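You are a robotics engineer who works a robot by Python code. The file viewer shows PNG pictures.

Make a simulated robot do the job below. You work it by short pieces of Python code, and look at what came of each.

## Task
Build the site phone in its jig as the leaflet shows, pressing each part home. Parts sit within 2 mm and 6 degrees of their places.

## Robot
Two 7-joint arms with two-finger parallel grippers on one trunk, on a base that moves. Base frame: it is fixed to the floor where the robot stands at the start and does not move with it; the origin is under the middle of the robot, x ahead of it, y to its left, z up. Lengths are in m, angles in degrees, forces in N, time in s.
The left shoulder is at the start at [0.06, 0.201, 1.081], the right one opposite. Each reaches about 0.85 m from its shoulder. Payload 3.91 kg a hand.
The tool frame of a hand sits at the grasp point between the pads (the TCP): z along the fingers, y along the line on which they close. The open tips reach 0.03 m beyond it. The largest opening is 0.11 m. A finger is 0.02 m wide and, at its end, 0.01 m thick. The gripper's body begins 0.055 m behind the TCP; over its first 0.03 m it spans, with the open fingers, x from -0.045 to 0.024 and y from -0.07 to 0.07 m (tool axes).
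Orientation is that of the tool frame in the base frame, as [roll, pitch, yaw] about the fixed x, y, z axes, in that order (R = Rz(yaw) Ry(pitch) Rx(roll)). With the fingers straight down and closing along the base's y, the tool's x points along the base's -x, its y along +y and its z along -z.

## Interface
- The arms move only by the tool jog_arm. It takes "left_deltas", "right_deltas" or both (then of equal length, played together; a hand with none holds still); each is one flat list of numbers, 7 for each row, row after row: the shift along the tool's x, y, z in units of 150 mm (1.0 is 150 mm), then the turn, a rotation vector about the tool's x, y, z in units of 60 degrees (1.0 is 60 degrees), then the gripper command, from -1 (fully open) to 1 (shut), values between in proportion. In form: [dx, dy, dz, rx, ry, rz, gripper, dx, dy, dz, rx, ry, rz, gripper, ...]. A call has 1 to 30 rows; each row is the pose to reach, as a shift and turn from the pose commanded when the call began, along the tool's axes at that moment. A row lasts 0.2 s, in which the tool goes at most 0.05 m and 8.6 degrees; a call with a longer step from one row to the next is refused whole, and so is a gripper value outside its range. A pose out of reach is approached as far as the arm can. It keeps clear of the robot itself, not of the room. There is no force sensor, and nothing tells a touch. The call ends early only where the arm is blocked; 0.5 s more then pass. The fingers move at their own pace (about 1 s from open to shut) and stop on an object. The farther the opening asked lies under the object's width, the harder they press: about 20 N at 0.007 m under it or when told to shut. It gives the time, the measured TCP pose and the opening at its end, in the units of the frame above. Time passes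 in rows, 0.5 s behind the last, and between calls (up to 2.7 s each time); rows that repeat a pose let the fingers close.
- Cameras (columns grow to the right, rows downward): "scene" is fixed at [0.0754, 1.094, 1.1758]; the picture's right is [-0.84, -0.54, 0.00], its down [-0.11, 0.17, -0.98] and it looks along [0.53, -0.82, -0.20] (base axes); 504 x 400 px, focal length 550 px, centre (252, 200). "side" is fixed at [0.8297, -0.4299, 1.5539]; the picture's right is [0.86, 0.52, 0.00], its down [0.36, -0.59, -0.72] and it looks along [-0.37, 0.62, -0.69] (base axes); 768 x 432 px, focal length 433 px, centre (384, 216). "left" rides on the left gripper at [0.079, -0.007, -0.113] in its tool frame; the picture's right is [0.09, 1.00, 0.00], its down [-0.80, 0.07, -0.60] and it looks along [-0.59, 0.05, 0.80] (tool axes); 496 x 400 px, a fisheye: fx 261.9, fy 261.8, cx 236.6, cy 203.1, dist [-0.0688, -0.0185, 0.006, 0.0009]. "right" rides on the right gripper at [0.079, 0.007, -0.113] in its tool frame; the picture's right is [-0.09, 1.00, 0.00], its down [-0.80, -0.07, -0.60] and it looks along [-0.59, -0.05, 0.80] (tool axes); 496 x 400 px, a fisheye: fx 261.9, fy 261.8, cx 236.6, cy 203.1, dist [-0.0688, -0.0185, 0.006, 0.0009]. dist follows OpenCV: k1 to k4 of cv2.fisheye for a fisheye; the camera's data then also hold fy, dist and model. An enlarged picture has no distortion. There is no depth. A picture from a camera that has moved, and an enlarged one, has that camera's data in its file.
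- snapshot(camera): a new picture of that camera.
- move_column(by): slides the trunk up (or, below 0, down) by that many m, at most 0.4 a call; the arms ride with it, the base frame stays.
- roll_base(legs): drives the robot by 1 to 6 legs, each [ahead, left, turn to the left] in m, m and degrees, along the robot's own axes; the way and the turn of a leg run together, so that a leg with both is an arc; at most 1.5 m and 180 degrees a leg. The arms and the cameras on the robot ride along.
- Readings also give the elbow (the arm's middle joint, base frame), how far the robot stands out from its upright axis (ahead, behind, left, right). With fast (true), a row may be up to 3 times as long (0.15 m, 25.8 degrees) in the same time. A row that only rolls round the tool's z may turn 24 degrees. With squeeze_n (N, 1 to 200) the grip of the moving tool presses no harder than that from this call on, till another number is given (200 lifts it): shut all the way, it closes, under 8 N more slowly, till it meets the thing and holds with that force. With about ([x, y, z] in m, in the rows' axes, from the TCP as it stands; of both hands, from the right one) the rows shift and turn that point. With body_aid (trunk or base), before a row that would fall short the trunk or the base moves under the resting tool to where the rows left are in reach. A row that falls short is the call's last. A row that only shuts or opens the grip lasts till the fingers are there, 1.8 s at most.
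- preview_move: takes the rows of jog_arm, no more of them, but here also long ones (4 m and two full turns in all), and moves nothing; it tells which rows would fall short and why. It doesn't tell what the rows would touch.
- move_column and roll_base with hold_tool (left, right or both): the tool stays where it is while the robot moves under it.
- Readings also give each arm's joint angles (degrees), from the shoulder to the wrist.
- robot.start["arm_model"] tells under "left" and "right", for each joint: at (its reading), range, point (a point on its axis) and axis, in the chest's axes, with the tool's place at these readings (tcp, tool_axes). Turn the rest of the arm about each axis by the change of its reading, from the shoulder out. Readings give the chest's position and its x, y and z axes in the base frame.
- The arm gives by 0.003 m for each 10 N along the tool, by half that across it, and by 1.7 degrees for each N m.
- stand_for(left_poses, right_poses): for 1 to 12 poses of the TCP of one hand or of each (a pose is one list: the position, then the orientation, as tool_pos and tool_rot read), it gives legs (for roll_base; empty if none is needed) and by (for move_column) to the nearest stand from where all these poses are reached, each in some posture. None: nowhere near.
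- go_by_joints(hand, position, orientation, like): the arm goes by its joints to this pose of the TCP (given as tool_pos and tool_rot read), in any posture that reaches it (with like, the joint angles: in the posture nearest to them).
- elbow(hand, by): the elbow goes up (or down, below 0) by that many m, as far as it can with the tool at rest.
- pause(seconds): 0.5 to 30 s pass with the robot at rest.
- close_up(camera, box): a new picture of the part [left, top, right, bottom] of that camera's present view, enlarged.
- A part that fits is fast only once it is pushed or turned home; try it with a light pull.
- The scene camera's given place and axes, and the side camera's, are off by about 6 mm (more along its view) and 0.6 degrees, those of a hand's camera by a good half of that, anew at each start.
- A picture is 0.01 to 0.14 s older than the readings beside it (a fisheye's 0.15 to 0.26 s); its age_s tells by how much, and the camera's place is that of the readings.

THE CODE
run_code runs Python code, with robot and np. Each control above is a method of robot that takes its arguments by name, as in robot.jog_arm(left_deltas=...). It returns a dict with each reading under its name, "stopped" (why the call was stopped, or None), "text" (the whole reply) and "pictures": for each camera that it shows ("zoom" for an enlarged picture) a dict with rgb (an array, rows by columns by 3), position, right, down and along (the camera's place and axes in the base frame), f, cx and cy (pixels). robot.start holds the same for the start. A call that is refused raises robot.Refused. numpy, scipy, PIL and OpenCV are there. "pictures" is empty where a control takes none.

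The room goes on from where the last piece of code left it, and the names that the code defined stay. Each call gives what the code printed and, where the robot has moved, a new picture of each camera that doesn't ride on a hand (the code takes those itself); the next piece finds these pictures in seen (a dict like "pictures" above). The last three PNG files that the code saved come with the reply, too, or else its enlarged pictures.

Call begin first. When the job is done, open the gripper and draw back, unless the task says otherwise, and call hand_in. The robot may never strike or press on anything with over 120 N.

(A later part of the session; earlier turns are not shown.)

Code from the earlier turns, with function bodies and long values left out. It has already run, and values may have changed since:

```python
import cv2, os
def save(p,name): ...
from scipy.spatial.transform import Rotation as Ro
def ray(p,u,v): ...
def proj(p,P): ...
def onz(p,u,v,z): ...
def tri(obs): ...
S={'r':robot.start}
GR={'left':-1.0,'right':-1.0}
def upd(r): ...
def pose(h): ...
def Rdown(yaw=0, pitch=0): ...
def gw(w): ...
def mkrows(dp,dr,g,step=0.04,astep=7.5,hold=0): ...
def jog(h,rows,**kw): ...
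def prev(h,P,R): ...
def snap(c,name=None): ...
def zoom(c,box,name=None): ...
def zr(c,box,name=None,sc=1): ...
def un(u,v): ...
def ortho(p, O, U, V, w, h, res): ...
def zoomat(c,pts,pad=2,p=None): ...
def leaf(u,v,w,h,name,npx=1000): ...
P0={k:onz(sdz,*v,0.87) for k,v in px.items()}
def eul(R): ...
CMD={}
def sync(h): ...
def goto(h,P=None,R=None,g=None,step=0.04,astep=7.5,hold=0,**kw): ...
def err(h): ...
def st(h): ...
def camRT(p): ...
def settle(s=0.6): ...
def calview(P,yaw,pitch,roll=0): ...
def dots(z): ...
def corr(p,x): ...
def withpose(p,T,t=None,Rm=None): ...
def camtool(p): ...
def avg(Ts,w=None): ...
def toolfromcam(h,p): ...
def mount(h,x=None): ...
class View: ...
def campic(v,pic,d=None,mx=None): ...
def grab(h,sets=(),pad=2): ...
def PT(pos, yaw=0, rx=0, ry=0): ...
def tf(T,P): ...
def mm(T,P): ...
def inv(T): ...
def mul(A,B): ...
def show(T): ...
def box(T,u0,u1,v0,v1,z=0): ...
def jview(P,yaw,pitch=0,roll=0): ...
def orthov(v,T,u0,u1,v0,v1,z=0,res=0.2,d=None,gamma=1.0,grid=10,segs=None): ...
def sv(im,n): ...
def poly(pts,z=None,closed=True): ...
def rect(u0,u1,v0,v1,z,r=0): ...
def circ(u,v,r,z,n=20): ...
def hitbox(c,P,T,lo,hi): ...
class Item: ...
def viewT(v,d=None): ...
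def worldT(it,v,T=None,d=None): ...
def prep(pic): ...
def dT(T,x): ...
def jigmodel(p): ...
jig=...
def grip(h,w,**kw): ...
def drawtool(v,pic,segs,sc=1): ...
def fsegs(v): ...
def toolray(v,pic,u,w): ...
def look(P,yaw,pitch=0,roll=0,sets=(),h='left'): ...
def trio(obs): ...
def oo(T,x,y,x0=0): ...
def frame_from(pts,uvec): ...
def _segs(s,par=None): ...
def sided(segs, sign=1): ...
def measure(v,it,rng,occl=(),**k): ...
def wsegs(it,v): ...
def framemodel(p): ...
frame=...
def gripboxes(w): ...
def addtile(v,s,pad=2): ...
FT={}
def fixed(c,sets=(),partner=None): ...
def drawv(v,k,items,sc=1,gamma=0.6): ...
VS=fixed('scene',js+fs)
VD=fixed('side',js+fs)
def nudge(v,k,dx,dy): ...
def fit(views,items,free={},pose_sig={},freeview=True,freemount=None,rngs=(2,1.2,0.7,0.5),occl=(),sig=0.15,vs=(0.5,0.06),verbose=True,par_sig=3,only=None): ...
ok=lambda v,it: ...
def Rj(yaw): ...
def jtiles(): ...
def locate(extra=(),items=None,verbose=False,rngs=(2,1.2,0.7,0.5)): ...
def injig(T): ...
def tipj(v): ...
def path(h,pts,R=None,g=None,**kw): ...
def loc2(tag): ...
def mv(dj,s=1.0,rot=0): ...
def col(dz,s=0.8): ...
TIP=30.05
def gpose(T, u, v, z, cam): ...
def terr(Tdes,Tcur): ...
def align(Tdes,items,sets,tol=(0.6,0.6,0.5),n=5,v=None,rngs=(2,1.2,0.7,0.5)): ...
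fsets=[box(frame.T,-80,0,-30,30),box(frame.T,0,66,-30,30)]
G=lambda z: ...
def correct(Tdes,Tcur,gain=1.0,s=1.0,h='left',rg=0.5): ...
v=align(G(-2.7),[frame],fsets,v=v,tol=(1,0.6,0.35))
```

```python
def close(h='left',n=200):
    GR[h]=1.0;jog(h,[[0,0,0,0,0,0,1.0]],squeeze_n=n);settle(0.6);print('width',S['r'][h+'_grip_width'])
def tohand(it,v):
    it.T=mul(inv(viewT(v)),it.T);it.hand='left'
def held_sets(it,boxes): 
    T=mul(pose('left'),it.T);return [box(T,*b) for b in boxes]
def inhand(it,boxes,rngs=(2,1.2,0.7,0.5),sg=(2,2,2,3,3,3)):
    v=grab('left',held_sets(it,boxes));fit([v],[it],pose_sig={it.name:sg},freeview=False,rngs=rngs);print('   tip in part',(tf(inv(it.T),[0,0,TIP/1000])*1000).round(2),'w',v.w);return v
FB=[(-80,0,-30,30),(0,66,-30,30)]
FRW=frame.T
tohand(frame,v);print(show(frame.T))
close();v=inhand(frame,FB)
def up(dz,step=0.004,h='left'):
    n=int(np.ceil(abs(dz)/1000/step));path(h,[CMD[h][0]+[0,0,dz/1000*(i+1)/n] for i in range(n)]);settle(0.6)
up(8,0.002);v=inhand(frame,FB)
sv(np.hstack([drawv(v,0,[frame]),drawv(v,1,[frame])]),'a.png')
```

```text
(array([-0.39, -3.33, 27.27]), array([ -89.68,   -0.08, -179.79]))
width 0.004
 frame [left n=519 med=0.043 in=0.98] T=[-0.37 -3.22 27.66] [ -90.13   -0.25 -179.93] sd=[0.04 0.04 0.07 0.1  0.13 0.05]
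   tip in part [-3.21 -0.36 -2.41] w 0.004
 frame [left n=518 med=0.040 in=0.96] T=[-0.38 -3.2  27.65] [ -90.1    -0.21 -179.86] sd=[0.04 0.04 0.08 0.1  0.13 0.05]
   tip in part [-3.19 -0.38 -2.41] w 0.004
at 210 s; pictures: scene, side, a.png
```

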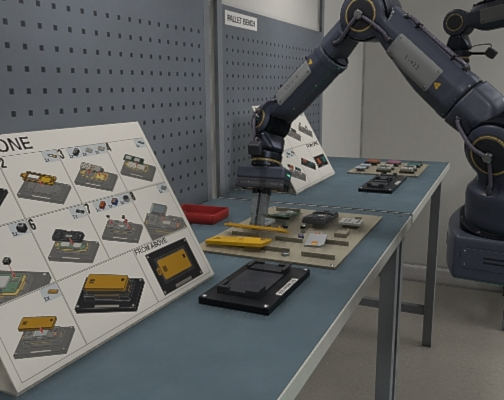

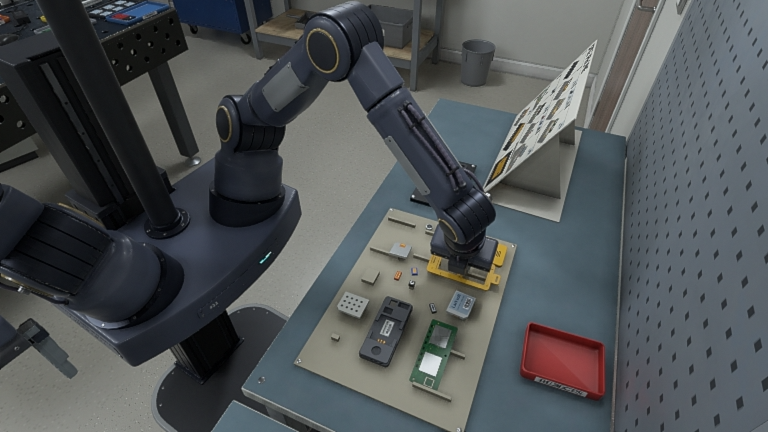

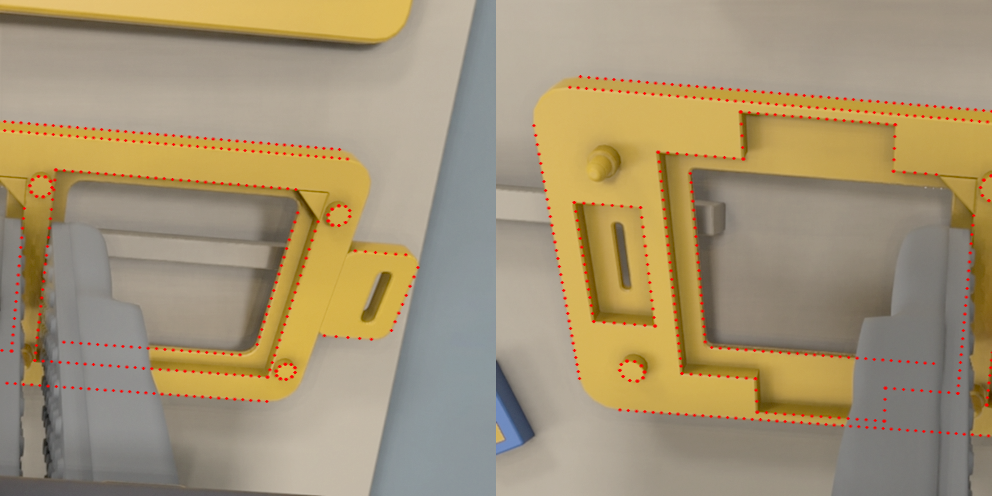

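```python
def shifted(T,d): return mm(T,d),T[1]
def tool_for(it,Tw): return mul(Tw,inv(it.T))
up(40,0.008)
goto('left',[0.66,0.13,0.96],Rdown(-82),step=0.02,astep=4)
goto('left',[0.54,0.24,0.96],Rdown(8),step=0.02,astep=5)
FT_=shifted(jig.T,[0,0,4.8])
goto('left',*tool_for(frame,shifted(FT_,[0,0,50])),step=0.02);goto('left',*tool_for(frame,shifted(FT_,[0,0,16])),step=0.01);settle(1)
def observe(it,boxes,refs,sets,usefixed=False,verbose=True,rngs=(2,1.2,0.7,0.5),sg=(1,1,1,1.5,1.5,1.5),fsets=None):
    v=grab('left',list(sets)+held_sets(it,boxes));v.vs=(1,0.06);vs=[v]
    fit(vs,refs+[it],pose_sig={it.name:sg},rngs=rngs,verbose=verbose and not usefixed)
    if usefixed:
        for c in usefixed:
            f=fixed(c,fsets or jtiles(),partner=v);f.vs=(0.1,0.005);vs.append(f)
        fit(vs,refs+[it],pose_sig={it.name:sg},rngs=(0.7,0.5),verbose=verbose)
    v.others=vs[1:];return v
def rel(it,v,Tt): 
    T=mul(inv(Tt),worldT(it,v));return T[0]*1000,np.degrees(Ro.from_matrix(T[1]).as_rotvec())
v=observe(frame,[],[jig],jtiles());print(rel(frame,v,FT_))
v=observe(frame,[],[jig],jtiles(),usefixed=('scene','side'));print(rel(frame,v,FT_))
sv(np.hstack([drawv(v,0,[frame,jig]),drawv(v,1,[frame,jig])]),'a.png')
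sv(np.hstack([drawv(v.others[0],0,[frame]),drawv(v.others[0],1,[frame])]),'b.png')
```

```text
jig [left n=634 med=0.031 in=0.96]
 frame [left n=505 med=0.037 in=0.93] T=[-0.19 -3.07 27.35] [ -90.04   -0.03 -179.94] sd=[0.05 0.05 0.09 0.12 0.15 0.06]
(array([ 0.6505,  0.8862, 15.3123]), array([-0.0306, -0.0808,  0.0069]))
 jig [left n=634 med=0.031 in=0.95] [scene n=618 med=0.094 in=0.79] [side n=707 med=0.059 in=0.83]
 frame [left n=519 med=0.069 in=0.86] [scene n=477 med=0.077 in=0.76] [side n=457 med=0.164 in=0.64] T=[-0.43 -3.3  27.92] [ -90.15   -0.21 -179.85] sd=[0.03 0.03 0.05 0.05 0.06 0.03]
(array([ 0.898 ,  1.1388, 14.7271]), array([0.0359, 0.1128, 0.1262]))
at 222 s; pictures: scene, side, a.png, b.png
```

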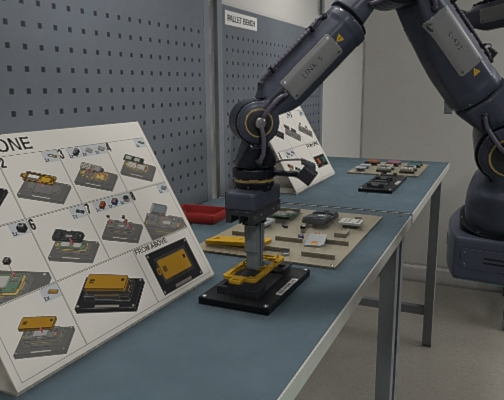

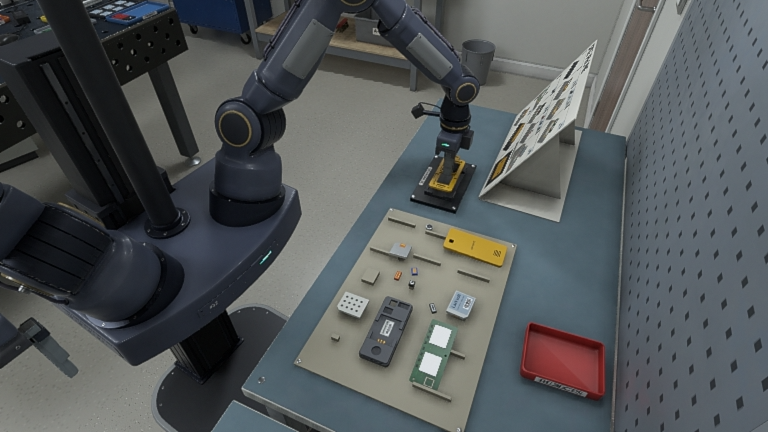

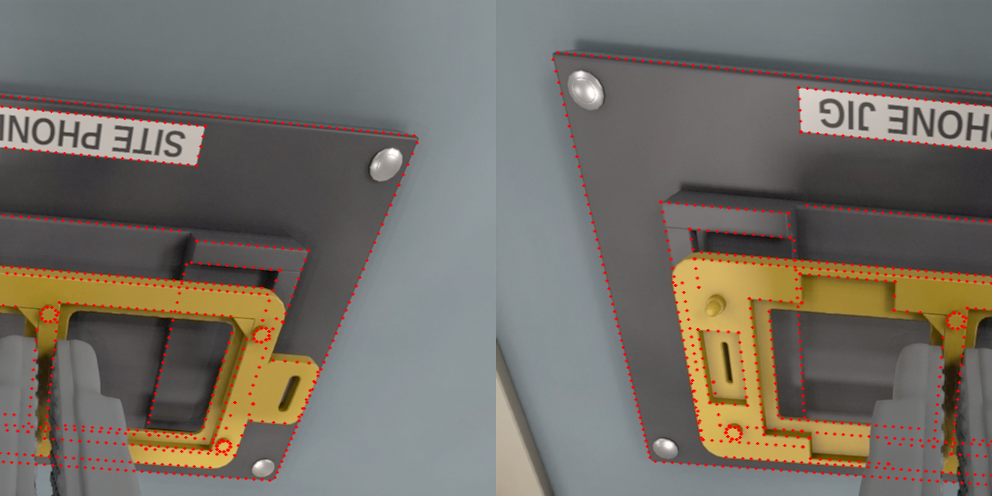

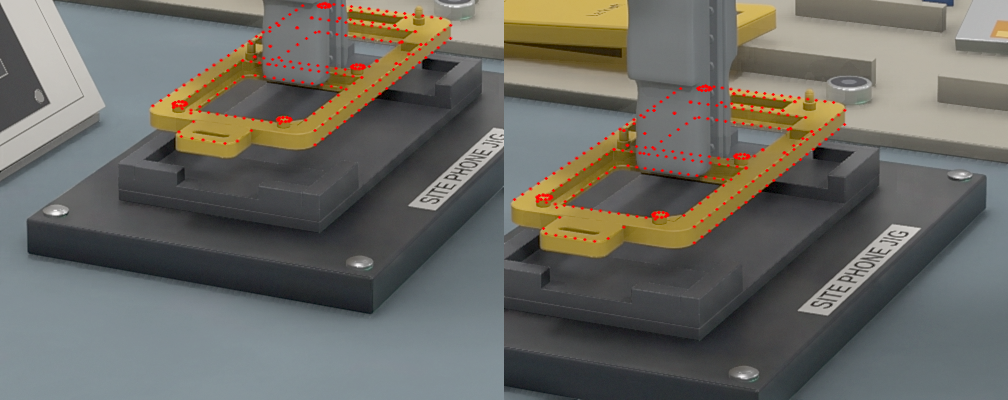

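```python
def servo(it,Tt,dz,obs,tol=(0.3,0.3,0.5),n=6,v=None,atol=0.3,gain=0.85):
    for i in range(n+1):
        if v is None or i>0: v=obs()
        e,a=rel(it,v,Tt);print('  part',e.round(2),a.round(2),'| hand',*show(it.T))
        if ((np.abs(e-[0,0,dz])<tol).all() and np.abs(a).max()<atol) or i==n: return v
        Tw=worldT(it,v);Td=shifted(Tt,[0,0,dz]);rv=Ro.from_matrix(Td[1]@Tw[1].T).as_rotvec();rv*=1 if np.linalg.norm(rv)>np.radians(0.6) else 0.5
        dR=Ro.from_rotvec(rv).as_matrix();dp=Td[0]-Tw[0]
        if np.linalg.norm(dp[:2])<0.001: dp[:2]*=gain
        Tc=viewT(v);dp=dp+(dR-np.eye(3))@(Tc[0]-Tw[0]);k=int(max(1,np.ceil(np.linalg.norm(dp)/0.003),np.ceil(np.degrees(np.linalg.norm(rv))/6)))
        if k>8 or np.linalg.norm(rv)>0.1: goto('left',CMD['left'][0]+dp,dR@CMD['left'][1],step=0.006,astep=4)
        else: path('left',[CMD['left'][0]+dp*(j+1)/k for j in range(k)],R=dR@CMD['left'][1])
        settle(1)
ob=lambda:observe(frame,[],[jig],jtiles(),usefixed=('scene',),verbose=False)
v=servo(frame,FT_,6.2,ob,v=v)
```

```text
part [ 0.9   1.14 14.73] [0.04 0.11 0.13] | hand [-0.43 -3.3  27.92] [ -90.15   -0.21 -179.85]
  part [ 0.33 -0.55  6.61] [0.22 0.03 0.1 ] | hand [-0.41 -3.25 27.86] [ -90.11   -0.16 -179.65]
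  part [-0.68 -0.03  5.87] [ 0.25 -0.03  0.05] | hand [-0.38 -3.2  27.78] [ -90.06   -0.09 -179.64]
  part [ 0.43 -0.29  6.16] [-0.27 -0.2   0.08] | hand [-0.38 -3.23 27.79] [ -90.08   -0.13 -179.65]
  part [ 0.43 -0.29  6.17] [-0.27 -0.21  0.08] | hand [-0.39 -3.23 27.79] [ -90.07   -0.12 -179.65]
  part [-0.29  0.31  5.57] [ 0.11 -0.05 -0.44] | hand [-0.35 -3.2  27.74] [ -90.06   -0.1  -179.68]
  part [0.07 0.43 5.72] [ 0.04 -0.05  0.06] | hand [-0.37 -3.2  27.78] [ -90.07   -0.09 -179.69]
at 231 s; pictures: scene, side, 656_zoom.png, 658_zoom.png, 659_zoom.png
```

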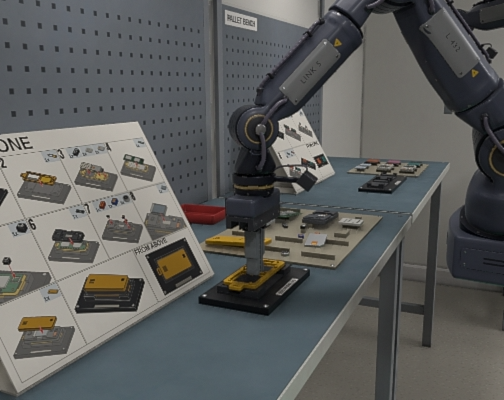

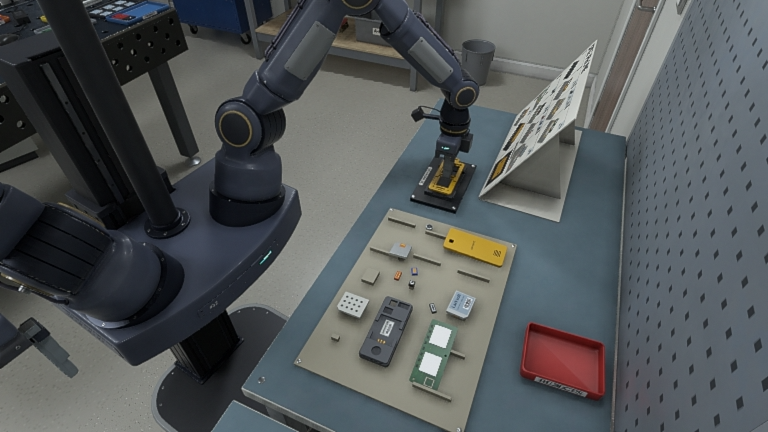

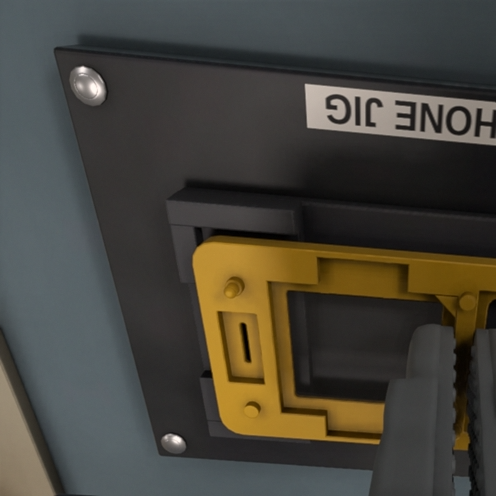

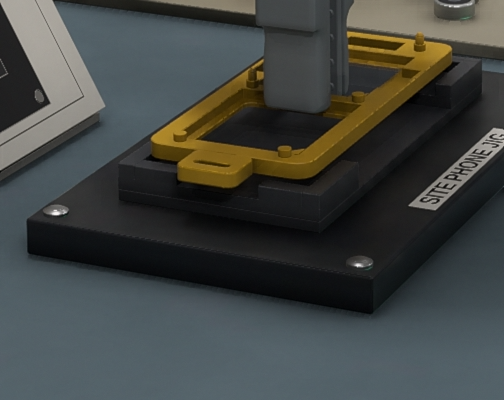

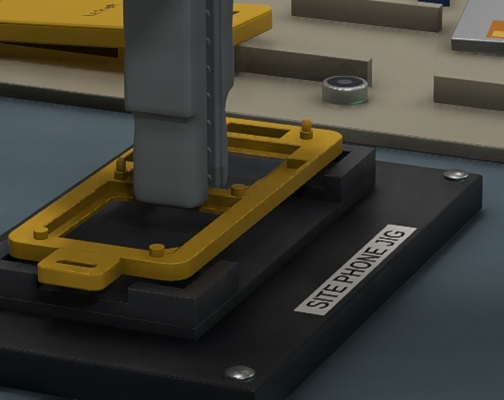

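```python
BI=[]
def note_bias(v):
    T=viewT(v);C=v.cmd
    b=np.r_[mm(T,[0,0,TIP])-mm(C,[0,0,TIP]),Ro.from_matrix(T[1]@C[1].T).as_rotvec()]
    if not BI or np.linalg.norm(b[:3]-BI[-1][:3])>5e-5: BI.append(b)
    return b
def cmd_for(Tdes):
    b=np.mean(BI[-6:],0) if BI else np.zeros(6)
    R=Ro.from_rotvec(-b[3:]).as_matrix()@Tdes[1];tip=mm(Tdes,[0,0,TIP])-b[:3]
    return tip-R@[0,0,TIP/1000],R
def aim(Tdes,s=1.0,st_=0.003):
    P,R=cmd_for(Tdes);p0,R0=CMD['left'];d=np.linalg.norm(P-p0);a=np.degrees(Ro.from_matrix(R@R0.T).magnitude())
    goto('left',P,R,step=max(st_,d/10),astep=3);settle(s)
def put(it,Tt,dz,obs,free=True,off=(0,0)):
    aim(tool_for(it,shifted(Tt,[off[0],off[1],dz])));v=obs();e,a=rel(it,v,Tt)
    nb=len(BI);b=note_bias(v)
    if not free: del BI[nb:]
    print('  aim %.1f part'%dz,e.round(2),a.round(2),'| hand',*show(it.T),'bias',(b[:3]*1000).round(2));return v
note_bias(v)
v=put(frame,FT_,7,ob);v=put(frame,FT_,6,ob);v=put(frame,FT_,7,ob)
v=put(frame,FT_,3,ob,free=False)
sv(np.hstack([drawv(v,0,[frame,jig]),v.others[0].tiles[0]['rgb'][np.r_[:400,[399]*96]]]),'a.png')
```

```text
aim 7.0 part [ 0.79 -0.85  7.25] [-0.03 -0.    0.08] | hand [-0.42 -3.23 27.85] [ -90.09   -0.12 -179.73] bias [ 0.21 -1.91 -1.93]
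  aim 6.0 part [-0.26 -0.31  6.53] [-0.   -0.02  0.09] | hand [-0.37 -3.21 27.76] [ -90.11   -0.13 -179.69] bias [ 0.3  -1.27 -1.66]
  aim 7.0 part [-0.4  -0.48  7.76] [-0.05  0.02  0.1 ] | hand [-0.41 -3.26 27.85] [ -90.09   -0.14 -179.74] bias [-0.08 -1.03 -1.09]
  aim 3.0 part [-0.47  0.11  3.87] [-0.03  0.33  0.07] | hand [-0.4  -3.22 27.8 ] [ -90.08   -0.46 -179.7 ] bias [ 0.4  -0.87 -0.91]
at 238 s; pictures: scene, side, a.png
```

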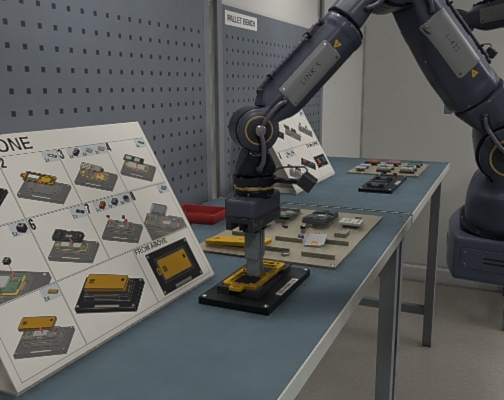

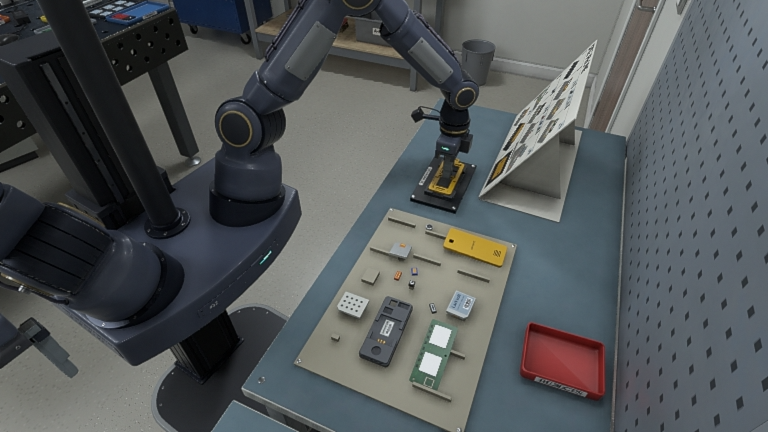

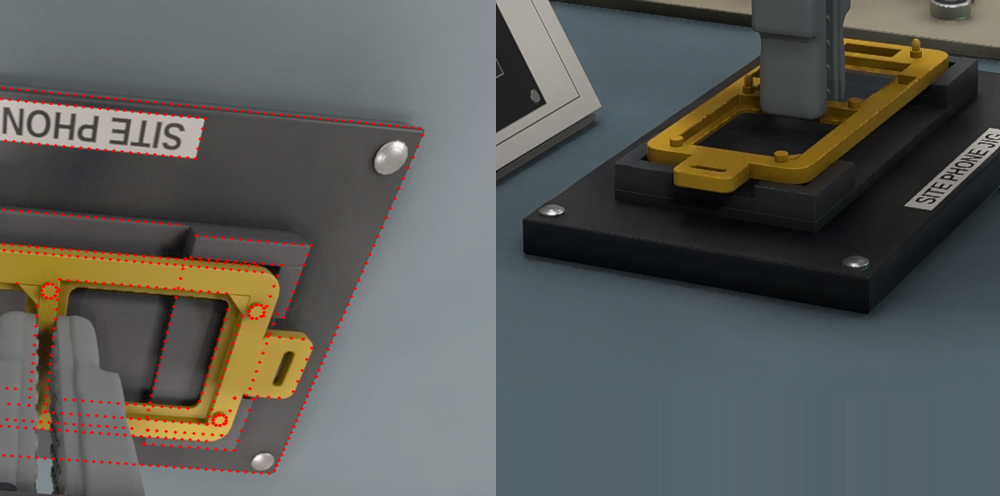

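```python
v=put(frame,FT_,2.5,ob,free=False,off=(0.4,0.1))
e,a=rel(frame,v,FT_)
if e[2]<3.5 and abs(a[1])<0.4: v=put(frame,FT_,0.3,ob,free=False,off=(0.3,0.1))
sv(np.hstack([drawv(v,0,[frame,jig]),v.others[0].tiles[0]['rgb'][np.r_[:400,[399]*96]]]),'a.png')
```

```text
aim 2.5 part [-0.12  0.2   3.05] [-0.03  0.33  0.06] | hand [-0.39 -3.2  27.79] [ -90.07   -0.47 -179.72] bias [ 0.4  -0.78 -1.18]
  aim 0.3 part [-0.31  0.44  1.41] [-0.14  0.16 -0.04] | hand [-0.35 -3.18 27.74] [ -89.98   -0.28 -179.74] bias [ 0.64 -0.67 -0.65]
at 241 s; pictures: scene, side, a.png
```

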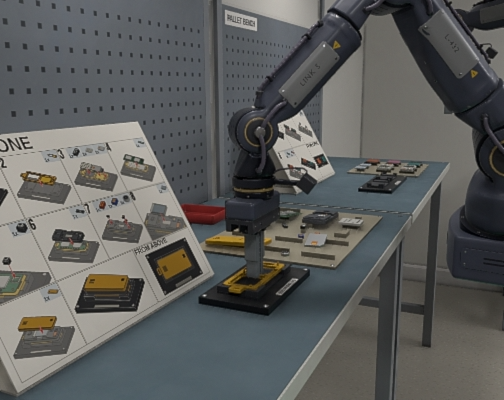

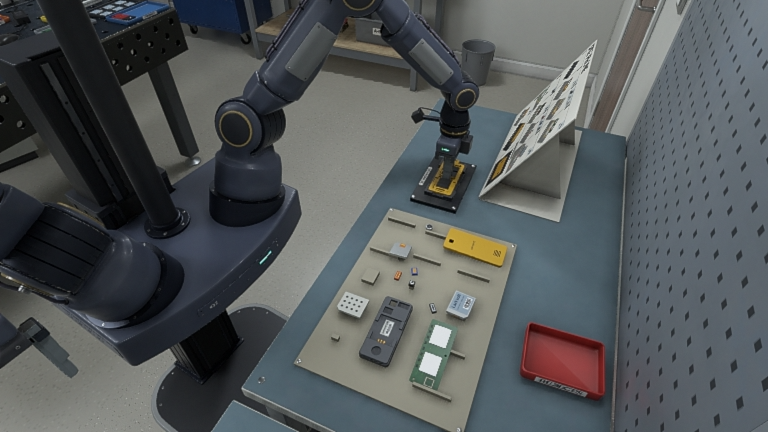

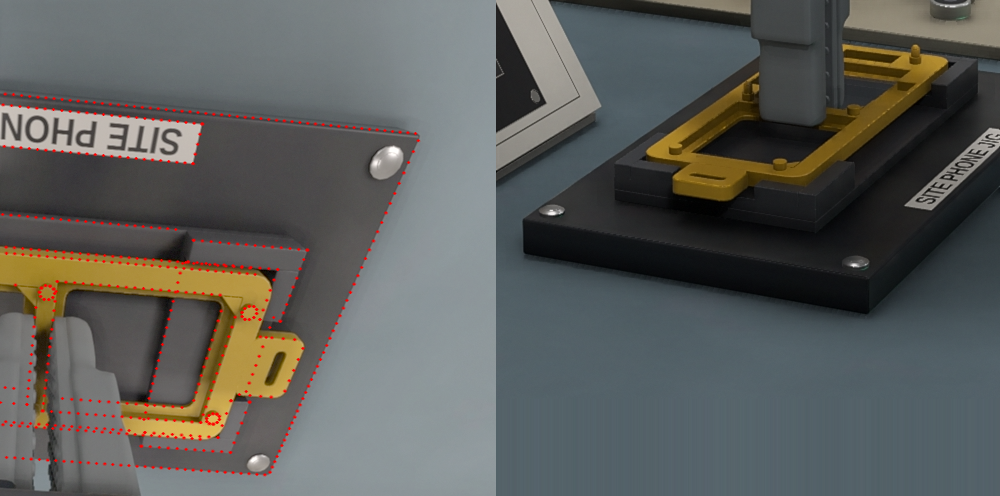

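```python
v=put(frame,FT_,-1.5,ob,free=False,off=(0.2,0.0))
v=put(frame,FT_,-3.5,ob,free=False,off=(0.2,0.0))
f=fixed('scene',[box(jig.T,-82,-40,-35,35,2)]);sv(cv2.resize(f.tiles[0]['rgb'],None,fx=2,fy=2,interpolation=cv2.INTER_CUBIC),'a.png')
```

```text
aim -1.5 part [-0.14  0.39  0.34] [ 0.26 -0.04 -0.03] | hand [-0.3  -3.15 27.61] [ -90.     -0.03 -179.58] bias [ 0.75 -0.93 -0.01]
  aim -3.5 part [-0.17  0.39  0.32] [ 0.27 -0.04 -0.01] | hand [-0.3  -3.2  27.61] [ -90.05   -0.22 -179.5 ] bias [ 0.7  -0.84  2.08]
at 244 s; pictures: scene, side, a.png
```

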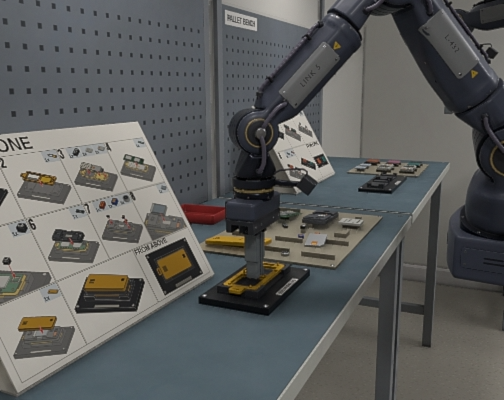

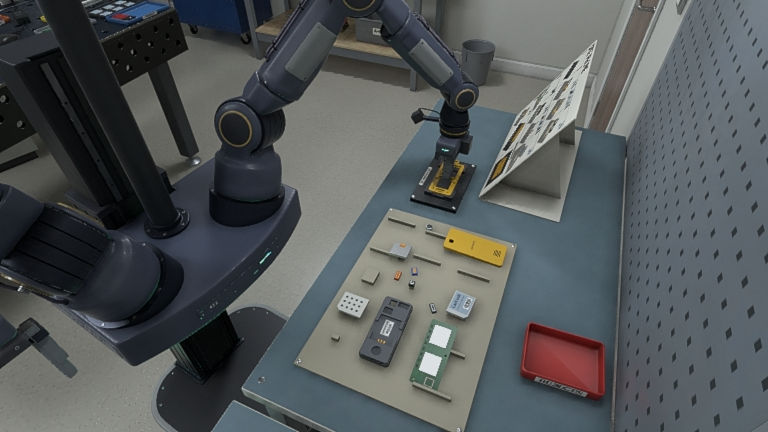

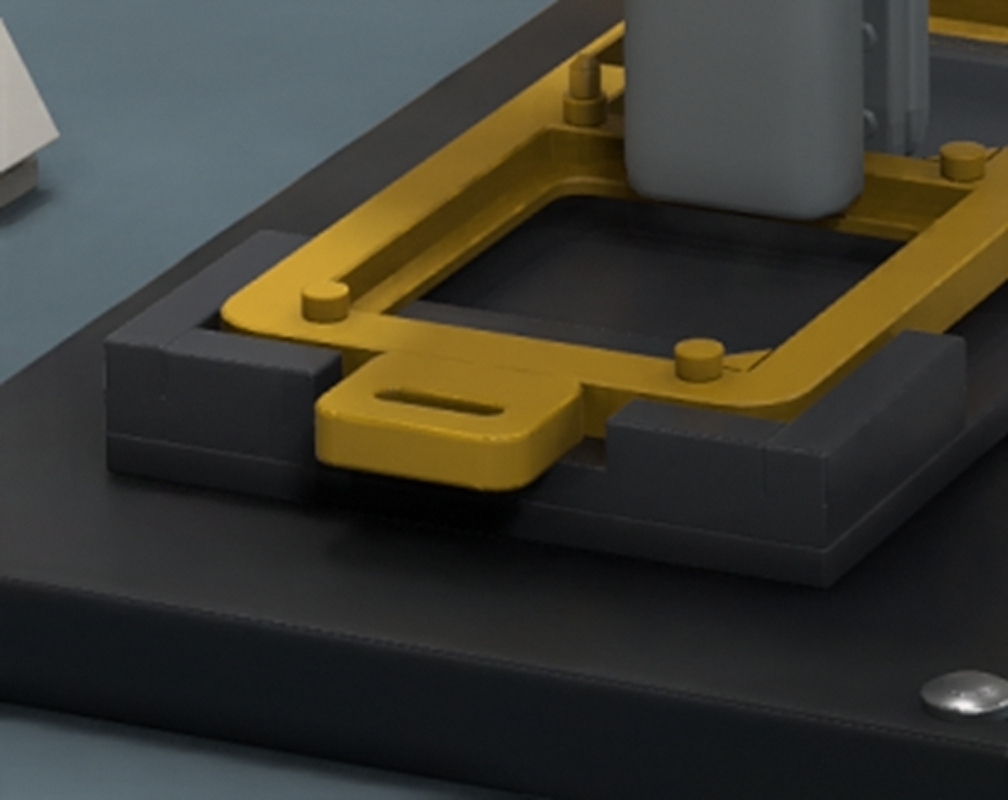

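```python
v=put(frame,FT_,-6.5,ob,free=False,off=(0.0,0.2))
v=put(frame,FT_,0,ob,free=False,off=(0.0,0.2))
v=put(frame,FT_,1.5,ob,free=False,off=(0.0,0.2))
```

```text
aim -6.5 part [-0.14  0.41  0.27] [ 0.3  -0.03 -0.02] | hand [-0.29 -3.22 27.47] [ -90.01    0.02 -179.55] bias [ 0.56 -1.11  4.91]
  aim 0.0 part [-0.23 -0.05  0.85] [ 0.13 -0.14  0.06] | hand [-0.27 -3.2  27.44] [ -90.07   -0.07 -179.58] bias [ 0.1  -1.14 -0.93]
  aim 1.5 part [0.14 0.09 2.  ] [ 0.14 -0.19  0.03] | hand [-0.33 -3.18 27.56] [ -90.04    0.03 -179.56] bias [ 0.22 -1.5  -1.12]
at 249 s; pictures: scene, side, 750_zoom.png, 752_zoom.png, 753_zoom.png
```

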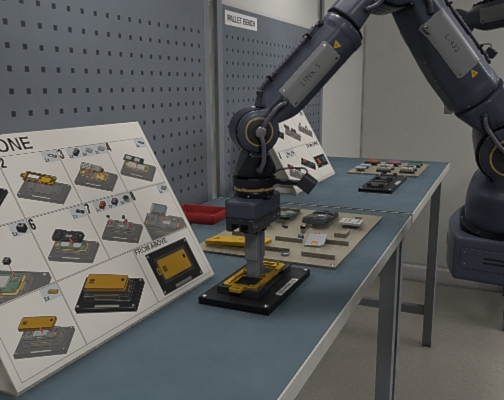

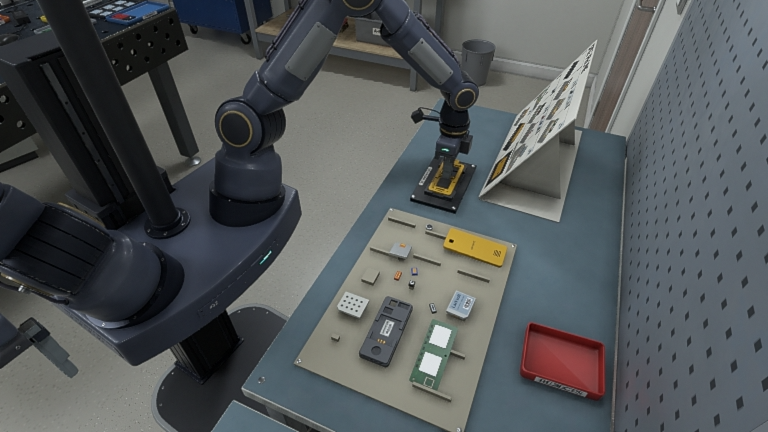

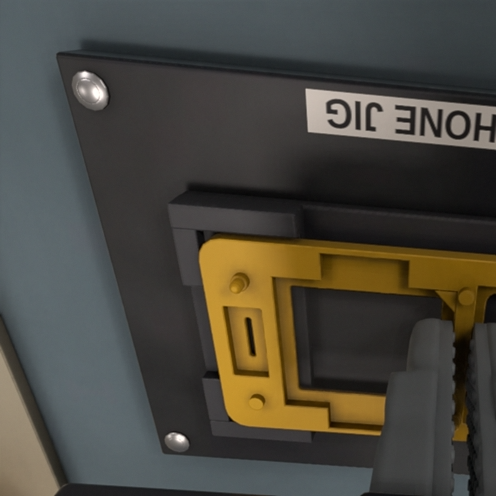

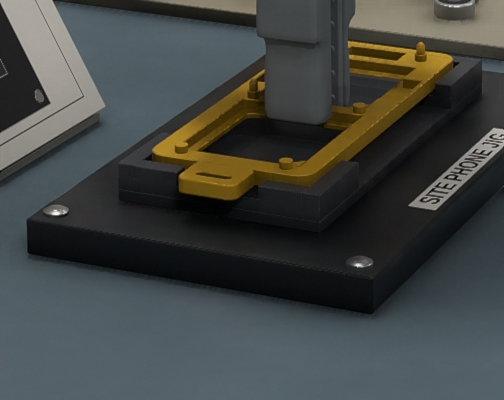

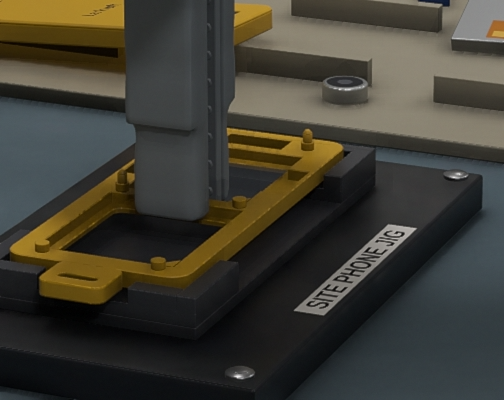

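```python
v=put(frame,FT_,-1,ob,free=False,off=(0.1,0.0))
v=put(frame,FT_,-5,ob,free=False,off=(0.1,0.0))
v=put(frame,FT_,-1,ob,free=False,off=(0.1,0.0))
def toworld(it,v): it.T=worldT(it,v);it.hand=None
def release(w): 
    GR['left']=gw(w);jog('left',[[0,0,0,0,0,0,gw(w)]]);settle(0.5)
toworld(frame,v);release(0.011);up(12,0.003);up(50,0.02);grip('left',0.11)
def jviews(L,sets=None):
    out=[]
    for (u,vv,z,yaw,pitch) in L:
        out.append(look(mm(jig.T,[u,vv,z]),yaw,pitch,sets=sets or jtiles()))
    return out
AV=jviews([(0,10,90,8,0),(30,0,90,-82,0),(0,30,130,8,-12),(-30,0,90,98,0)])
goto('left',[0.53,-0.04,0.98],Rdown(8));settle()
AV+=[fixed('scene',jtiles()),fixed('side',jtiles())]
for f in AV[-2:]: f.vs=(3,0.2)
VS.vs=VD.vs=(6,0.5)
fit(AV,[jig,frame],pose_sig={'frame':[1,1,1,1,1,1]},rngs=(1.5,1,0.6))
fit(AV,[jig,frame],free={'frame':list(frame.par)},pose_sig={'frame':[1,1,1,1,1,1]},rngs=(0.6,0.5),par_sig=0.5)
print(show(injig(frame.T)))
for f in AV[-2:]: print(f.d)
sv(orthov(AV[2],frame.T,-82,75,-38,38,res=0.14,gamma=0.7,grid=5,segs=[(wsegs(frame,AV[2]),(255,0,0))]),'a.png')
```

```text
aim -1.0 part [0.4  0.18 0.38] [ 0.19 -0.02  0.07] | hand [-0.27 -3.15 27.43] [ -90.07   -0.11 -179.52] bias [ 0.64 -1.62 -0.49]
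  aim -5.0 part [0.43 0.23 0.31] [ 0.29 -0.03  0.05] | hand [-0.28 -3.15 27.44] [ -90.05    0.01 -179.54] bias [ 0.64 -1.59  3.59]
  aim -1.0 part [0.02 0.05 0.32] [ 0.26 -0.03  0.06] | hand [-0.3  -3.19 27.47] [ -90.07   -0.13 -179.52] bias [ 0.38 -1.2  -0.39]
 jig [left n=3469 med=0.051 in=0.86] [scene n=775 med=0.090 in=0.74] [side n=862 med=0.062 in=0.88]
 frame [left n=2428 med=0.076 in=0.90] [scene n=644 med=0.112 in=0.76] [side n=689 med=0.089 in=0.78] T=[525.1  374.34 875.21] [-81.87  -0.02   0.1 ] sd=[0.01 0.02 0.02 0.03 0.05 0.02]
 jig [left n=3465 med=0.049 in=0.85] [scene n=704 med=0.076 in=0.82] [side n=868 med=0.048 in=0.87]
 frame [left n=2425 med=0.044 in=0.97] [scene n=637 med=0.039 in=0.79] [side n=690 med=0.057 in=0.90] T=[525.14 374.37 875.03] [-81.86  -0.04   0.01] sd=[0.02 0.12 0.03 0.03 0.05 0.02] {'L': 63.74, 'W': 27.88, 'e': -0.2, 't': 4.62, 'k0': -56.2, 'k1': -5.56, 'kv': 21.37, 'd0': -0.4, 'd1': 46.26, 'dv': 19.4, 'n0': 11.93, 'n1': 33.89, 'nv': 26.35, 'e0': 49.81, 'e1': 59.68, 'ev': 10.46, 'w0': -53.05, 'w1': -8.58, 'wv': 18.3, 'kz': -3.44, 'x0': 3.06, 'x1': 42.79, 'xv': 15.91, 'dz': -3.55, 'b0': -58.37, 'b1': -2.9, 'b2': 53.73, 'bs': 17.9, 'br': 1.89, 'bz': 2.65, 'tu': -78.62, 'tv': 9.98, 'tz': -0.01}
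(array([-0.55,  0.19,  4.88]), array([ 0.04, -0.02,  0.04]))
[ 0.0011 -0.0008 -0.0015 -0.0005 -0.0014 -0.0011]
[-0.001  -0.      0.001  -0.0003 -0.0015 -0.0002]
at 276 s; pictures: scene, side, a.png
```

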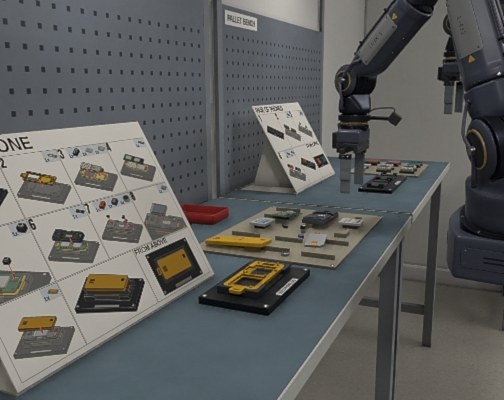

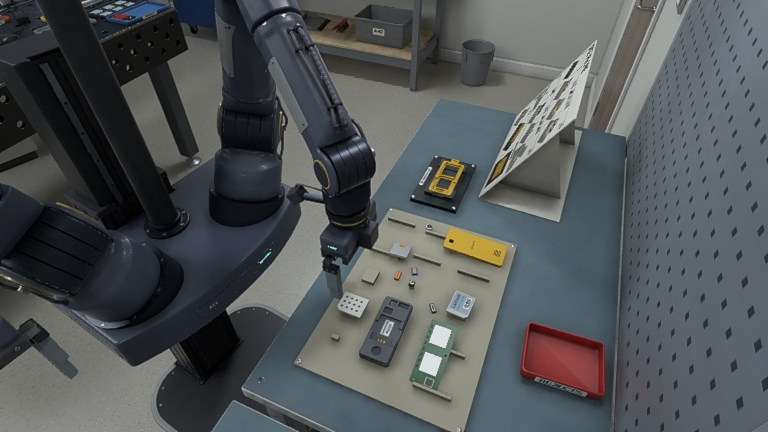

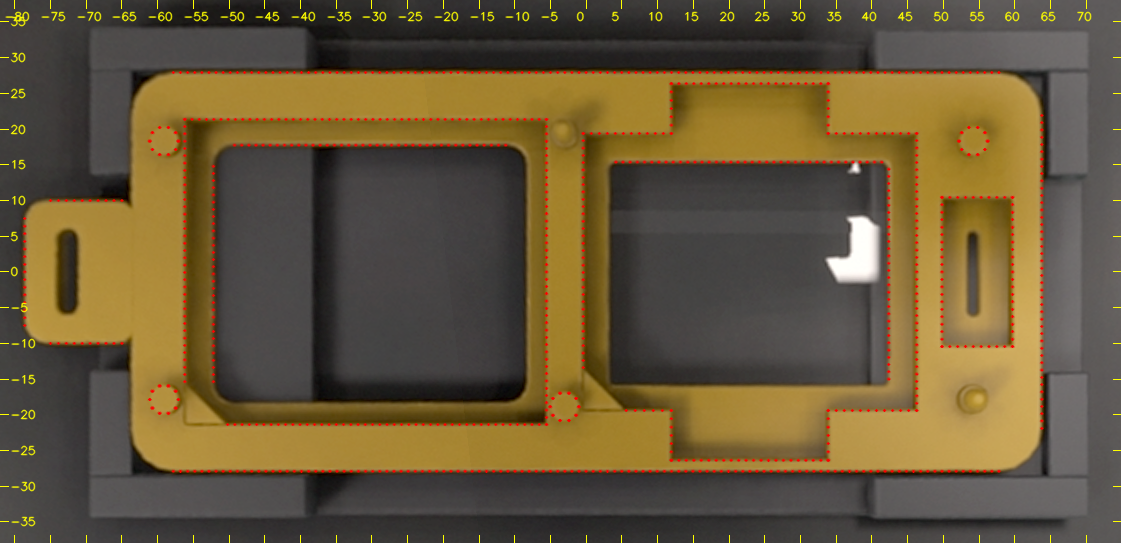

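```python
for f in AV[-2:]: FT[f.h]=viewT(f);f.T=FT[f.h];f.d=np.zeros(6)
RP={k:PT([P0[k][0]-0.001,P0[k][1]-0.003,0.866],-82) for k in P0}
RP['keypad']=PT([0.536,-0.059,0.870],-82)
def around(k,r): return np.vstack([box(RP[k],-r,r,-r,r,z) for z in(-8,6)])
small=[around('ear',20),around('cam',18),around('red',18),around('blue',18),around('display',34),around('batt',36),around('keypad',34)]
SV=[]
for a in [([0.62,0.04,0.96],8,0),([0.68,0.05,0.96],8,-5),([0.62,0.05,0.96],98,0),([0.62,0.02,0.96],-82,0),([0.64,0.05,0.97],50,10)]:
    SV.append(look(*a,sets=small))
rows=[]
for k in ('ear','cam','red','blue'):
    rows.append(np.hstack([orthov(v,RP[k],-18,18,-18,18,res=0.125,gamma=0.8) for v in SV[:4]]))
sv(np.vstack(rows),'a.png')
rows=[]
for k in ('display','batt','keypad'):
    rows.append(np.hstack([orthov(v,RP[k],-36,36,-36,36,res=0.25,gamma=0.8) for v in SV[:4]]))
sv(np.vstack(rows),'b.png')
```

```text
at 294 s; pictures: scene, side, a.png, b.png
```

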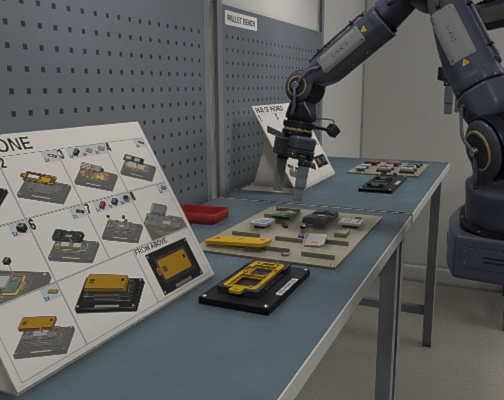

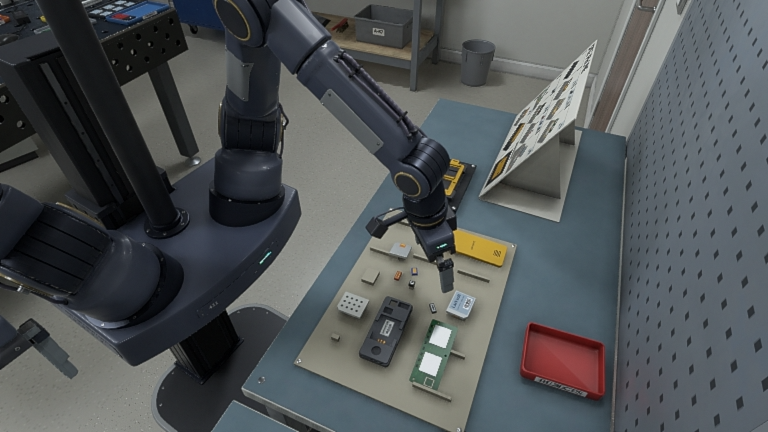

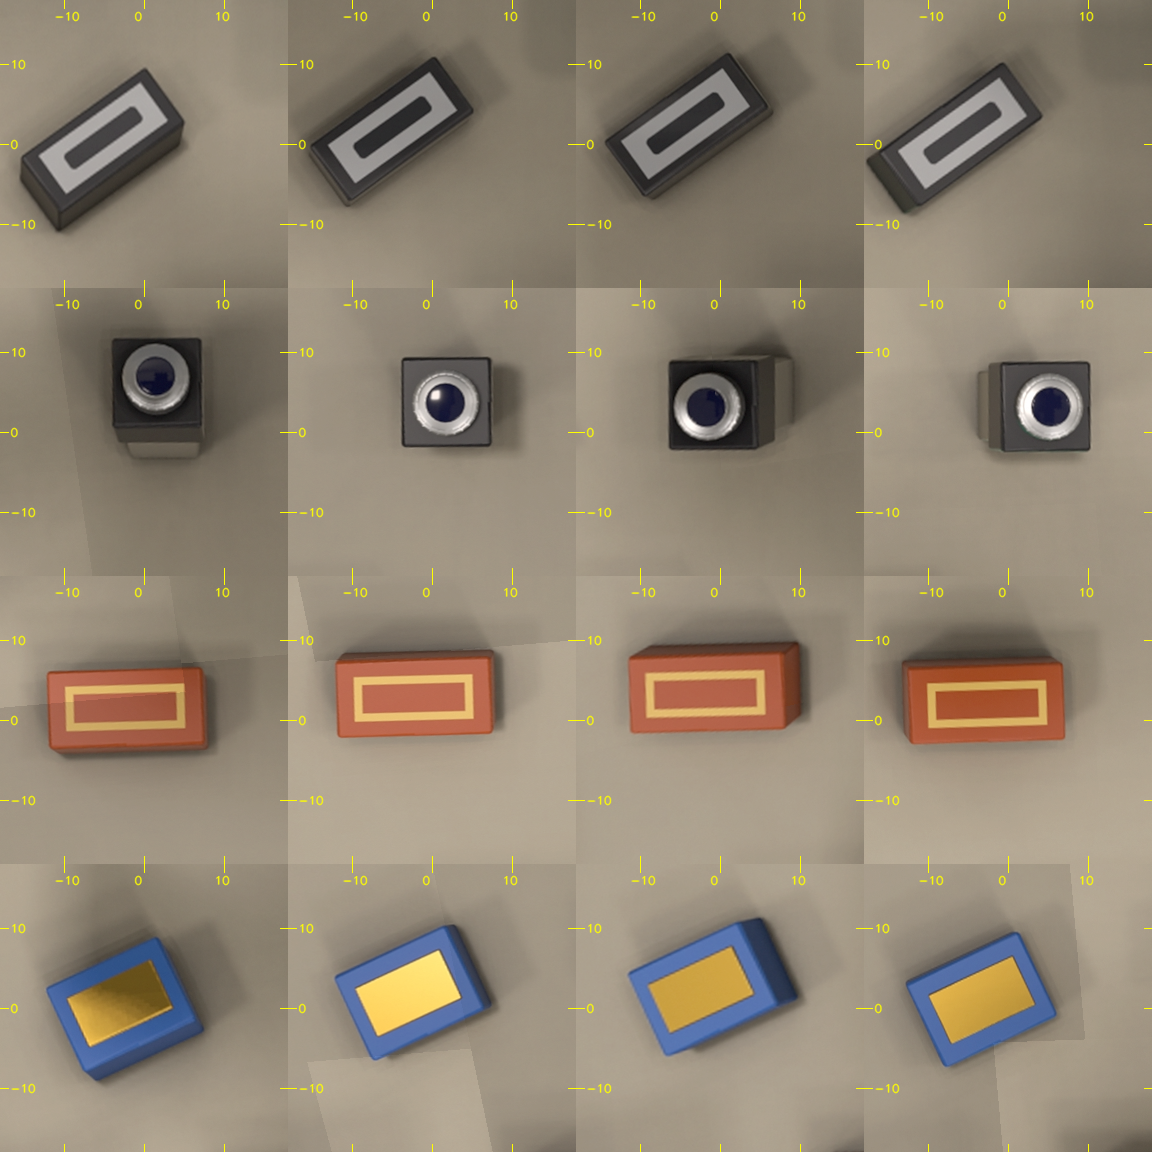

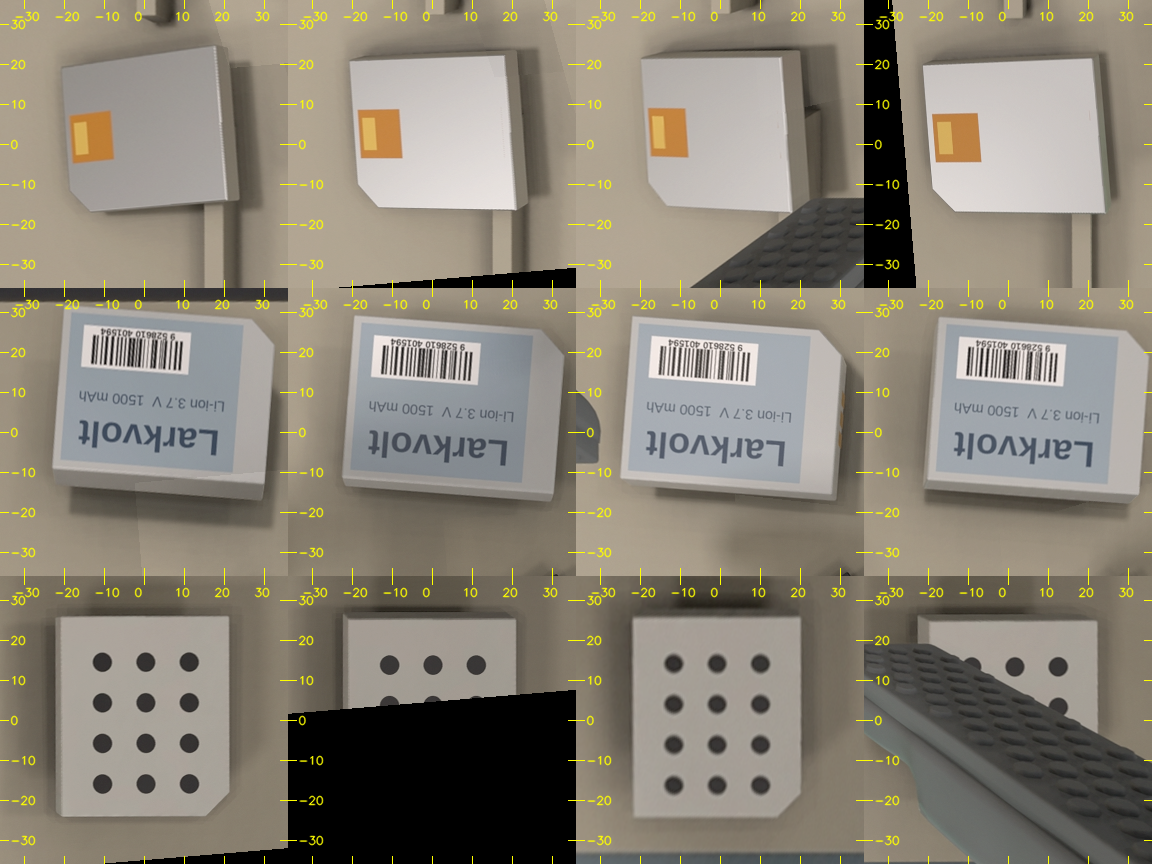

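```python
def outline(p,z,e=0.5):
    c=getattr(p,'c',0)
    if c==0: return rect(-p.L,p.L,-p.W,p.W,z,e)
    return poly([(-p.L+c,-p.W),(p.L,-p.W),(p.L,p.W),(-p.L,p.W),(-p.L,-p.W+c)],z)
def boxy(p): return outline(p,0)+sided(outline(p,-p.t))
def earmodel(p): return boxy(p)+rect(-p.a,p.a,-p.b,p.b,p.z)+rect(-p.a2,p.a2,-p.b2,p.b2,p.z,0.6)
def bluemodel(p): return boxy(p)+rect(-p.a,p.a,-p.b,p.b,p.z)
def cammodel(p): return boxy(p)+circ(0,0,p.r2,p.z2,14)+circ(0,0,p.r1,p.z1,16)
def keymodel(p):
    s=boxy(p)
    for i in range(4):
        for j in(-1,0,1): s+=circ(p.u0+i*p.du,j*p.dv,p.r,p.z,8)
    return s
def dispmodel(p): return boxy(p)+rect(p.a0,p.a1,-p.b,p.b,p.z)+rect(p.c0,p.c1,-p.d,p.d,p.z)
def battmodel(p): return boxy(p)+poly([(p.a0,-p.b+1),(p.a0,p.b-1)],p.z,False)+rect(p.c0,p.c1,p.d0,p.d1,p.z)
def rp(k,u,v,z,yaw): return PT(mm(RP[k],[u,v,z]),yaw)
ear=Item('ear',earmodel,dict(L=4.3,W=9.5,t=6,a=2.7,b=7.8,a2=1.2,b2=5.5,z=0.1),rp('ear',-4.9,1.9,-4,-136.3))
red=Item('red',earmodel,dict(L=4.8,W=9.7,t=6,a=2.7,b=7.5,a2=1.7,b2=6.5,z=0.1),rp('red',-2.1,2.5,-4,-170.5))
blue=Item('blue',bluemodel,dict(L=5.7,W=7.8,t=6,a=3.4,b=5.8,z=0.1),rp('blue',-2.9,1.3,-4,-147.5))
cam=Item('cam',cammodel,dict(L=5.4,W=5.4,t=7,r1=3.9,z1=1.5,r2=2.3,z2=1.7),rp('cam',1.8,3.7,6,-82))
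key=Item('key',keymodel,dict(L=24.8,W=20.8,c=5.5,t=5.5,u0=-16.5,du=10.15,dv=10.85,r=2.35,z=0.1),rp('keypad',0.3,1,1,8))
batt=Item('batt',battmodel,dict(L=25.8,W=20.3,c=6,t=6,a0=-17.6,b=19,c0=-3,c1=22,d0=-17,d1=-6.7,z=0.1),rp('batt',5,6.3,6,93))
def o2(k,i,x,y,r,res): return SV[i],mm(RP[k],[-r+(x-288*i)*res,r-(y%288)*res,0])
Q=[trio([o2('display',i,*q,36,.25) for i,q in enumerate(ps)]) for ps in [[(62,68),(350,61),(641,58),(923,66)],[(215,46),(504,56),(781,57),(1093,58)],[(227,200),(516,210),(792,212),(1105,213)],[(91,211),(378,207),(667,205),(955,211)]]]
T=frame_from(Q,Q[1]-Q[0]);T=(0.5*(Q[0]+Q[2]),T[1]);print(show(T),[ (tf(inv(T),q)*1000).round(1) for q in Q])
disp=Item('disp',dispmodel,dict(L=22.8,W=18.9,c=5.5,t=5.5,a0=-21,a1=-9.5,b=6,c0=-20,c1=-16.5,d=4,z=0.1),T)
for it,k,r_ in((ear,'ear',18),(cam,'cam',18),(red,'red',18),(blue,'blue',18)):
    print(it.name)
X=trio([o2('ear',i,*q,18,.125) for i,q in enumerate([(103,138),(392,128),(687,123),(962,133)])]);ear.T=(X,ear.T[1])
X=trio([o2('cam',i,*q,18,.125) for i,q in enumerate([(156,376),(445,402),(706,407),(1051,407)])]);cam.T=(X-[0,0,0.0017],cam.T[1])
X=trio([o2('red',i,*q,18,.125) for i,q in enumerate([(125,707),(413,698),(705,694),(987,704)])]);red.T=(X,red.T[1])
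X=trio([o2('blue',i,*q,18,.125) for i,q in enumerate([(120,1003),(408,993),(701,989),(982,999)])]);blue.T=(X,blue.T[1])
X=trio([o2('batt',i,*q,36,.25) for i,q in enumerate([(86,324),(375,336),(652,336),(960,337)])]);print(tf(inv(batt.T),X)*1000);batt.T=(np.r_[batt.T[0][:2],X[2]],batt.T[1])
```

```text
[0.5574 0.1354 0.8626] [0.29, 0.34, 0.85, 0.91]
[0.5672 0.0932 0.8746] [0.4, 0.2, 0.68, 0.64]
[0.531  0.0851 0.8751] [0.36, 0.27, 0.64, 0.63]
[0.5228 0.122  0.8651] [0.39, 0.36, 0.75, 0.74]
(array([544.22, 110.27, 868.83]), array([-76.99, -15.15,  -1.21])) [array([-22.4,  18.5,   0. ]), array([22.6, 18.5,  0.2]), array([ 22.4, -18.5,  -0. ]), array([-16.6, -18.2,   0.3])]
ear
cam
red
blue
[0.6661 0.0195 0.8629] [0.19, 0.07, 0.47, 0.5]
[0.6083 0.0421 0.8764] [0.24, 0.27, 0.55, 0.64]
[0.5713 0.0518 0.864 ] [0.26, 0.22, 0.55, 0.58]
[0.5946 0.0788 0.8638] [0.3, 0.23, 0.55, 0.59]
[0.7235 0.0676 0.8737] [0.06, 0.13, 0.45, 0.5]
[ 19.7346 -11.8424   1.7471]
at 294 s; pictures: none, as the robot has not moved
```

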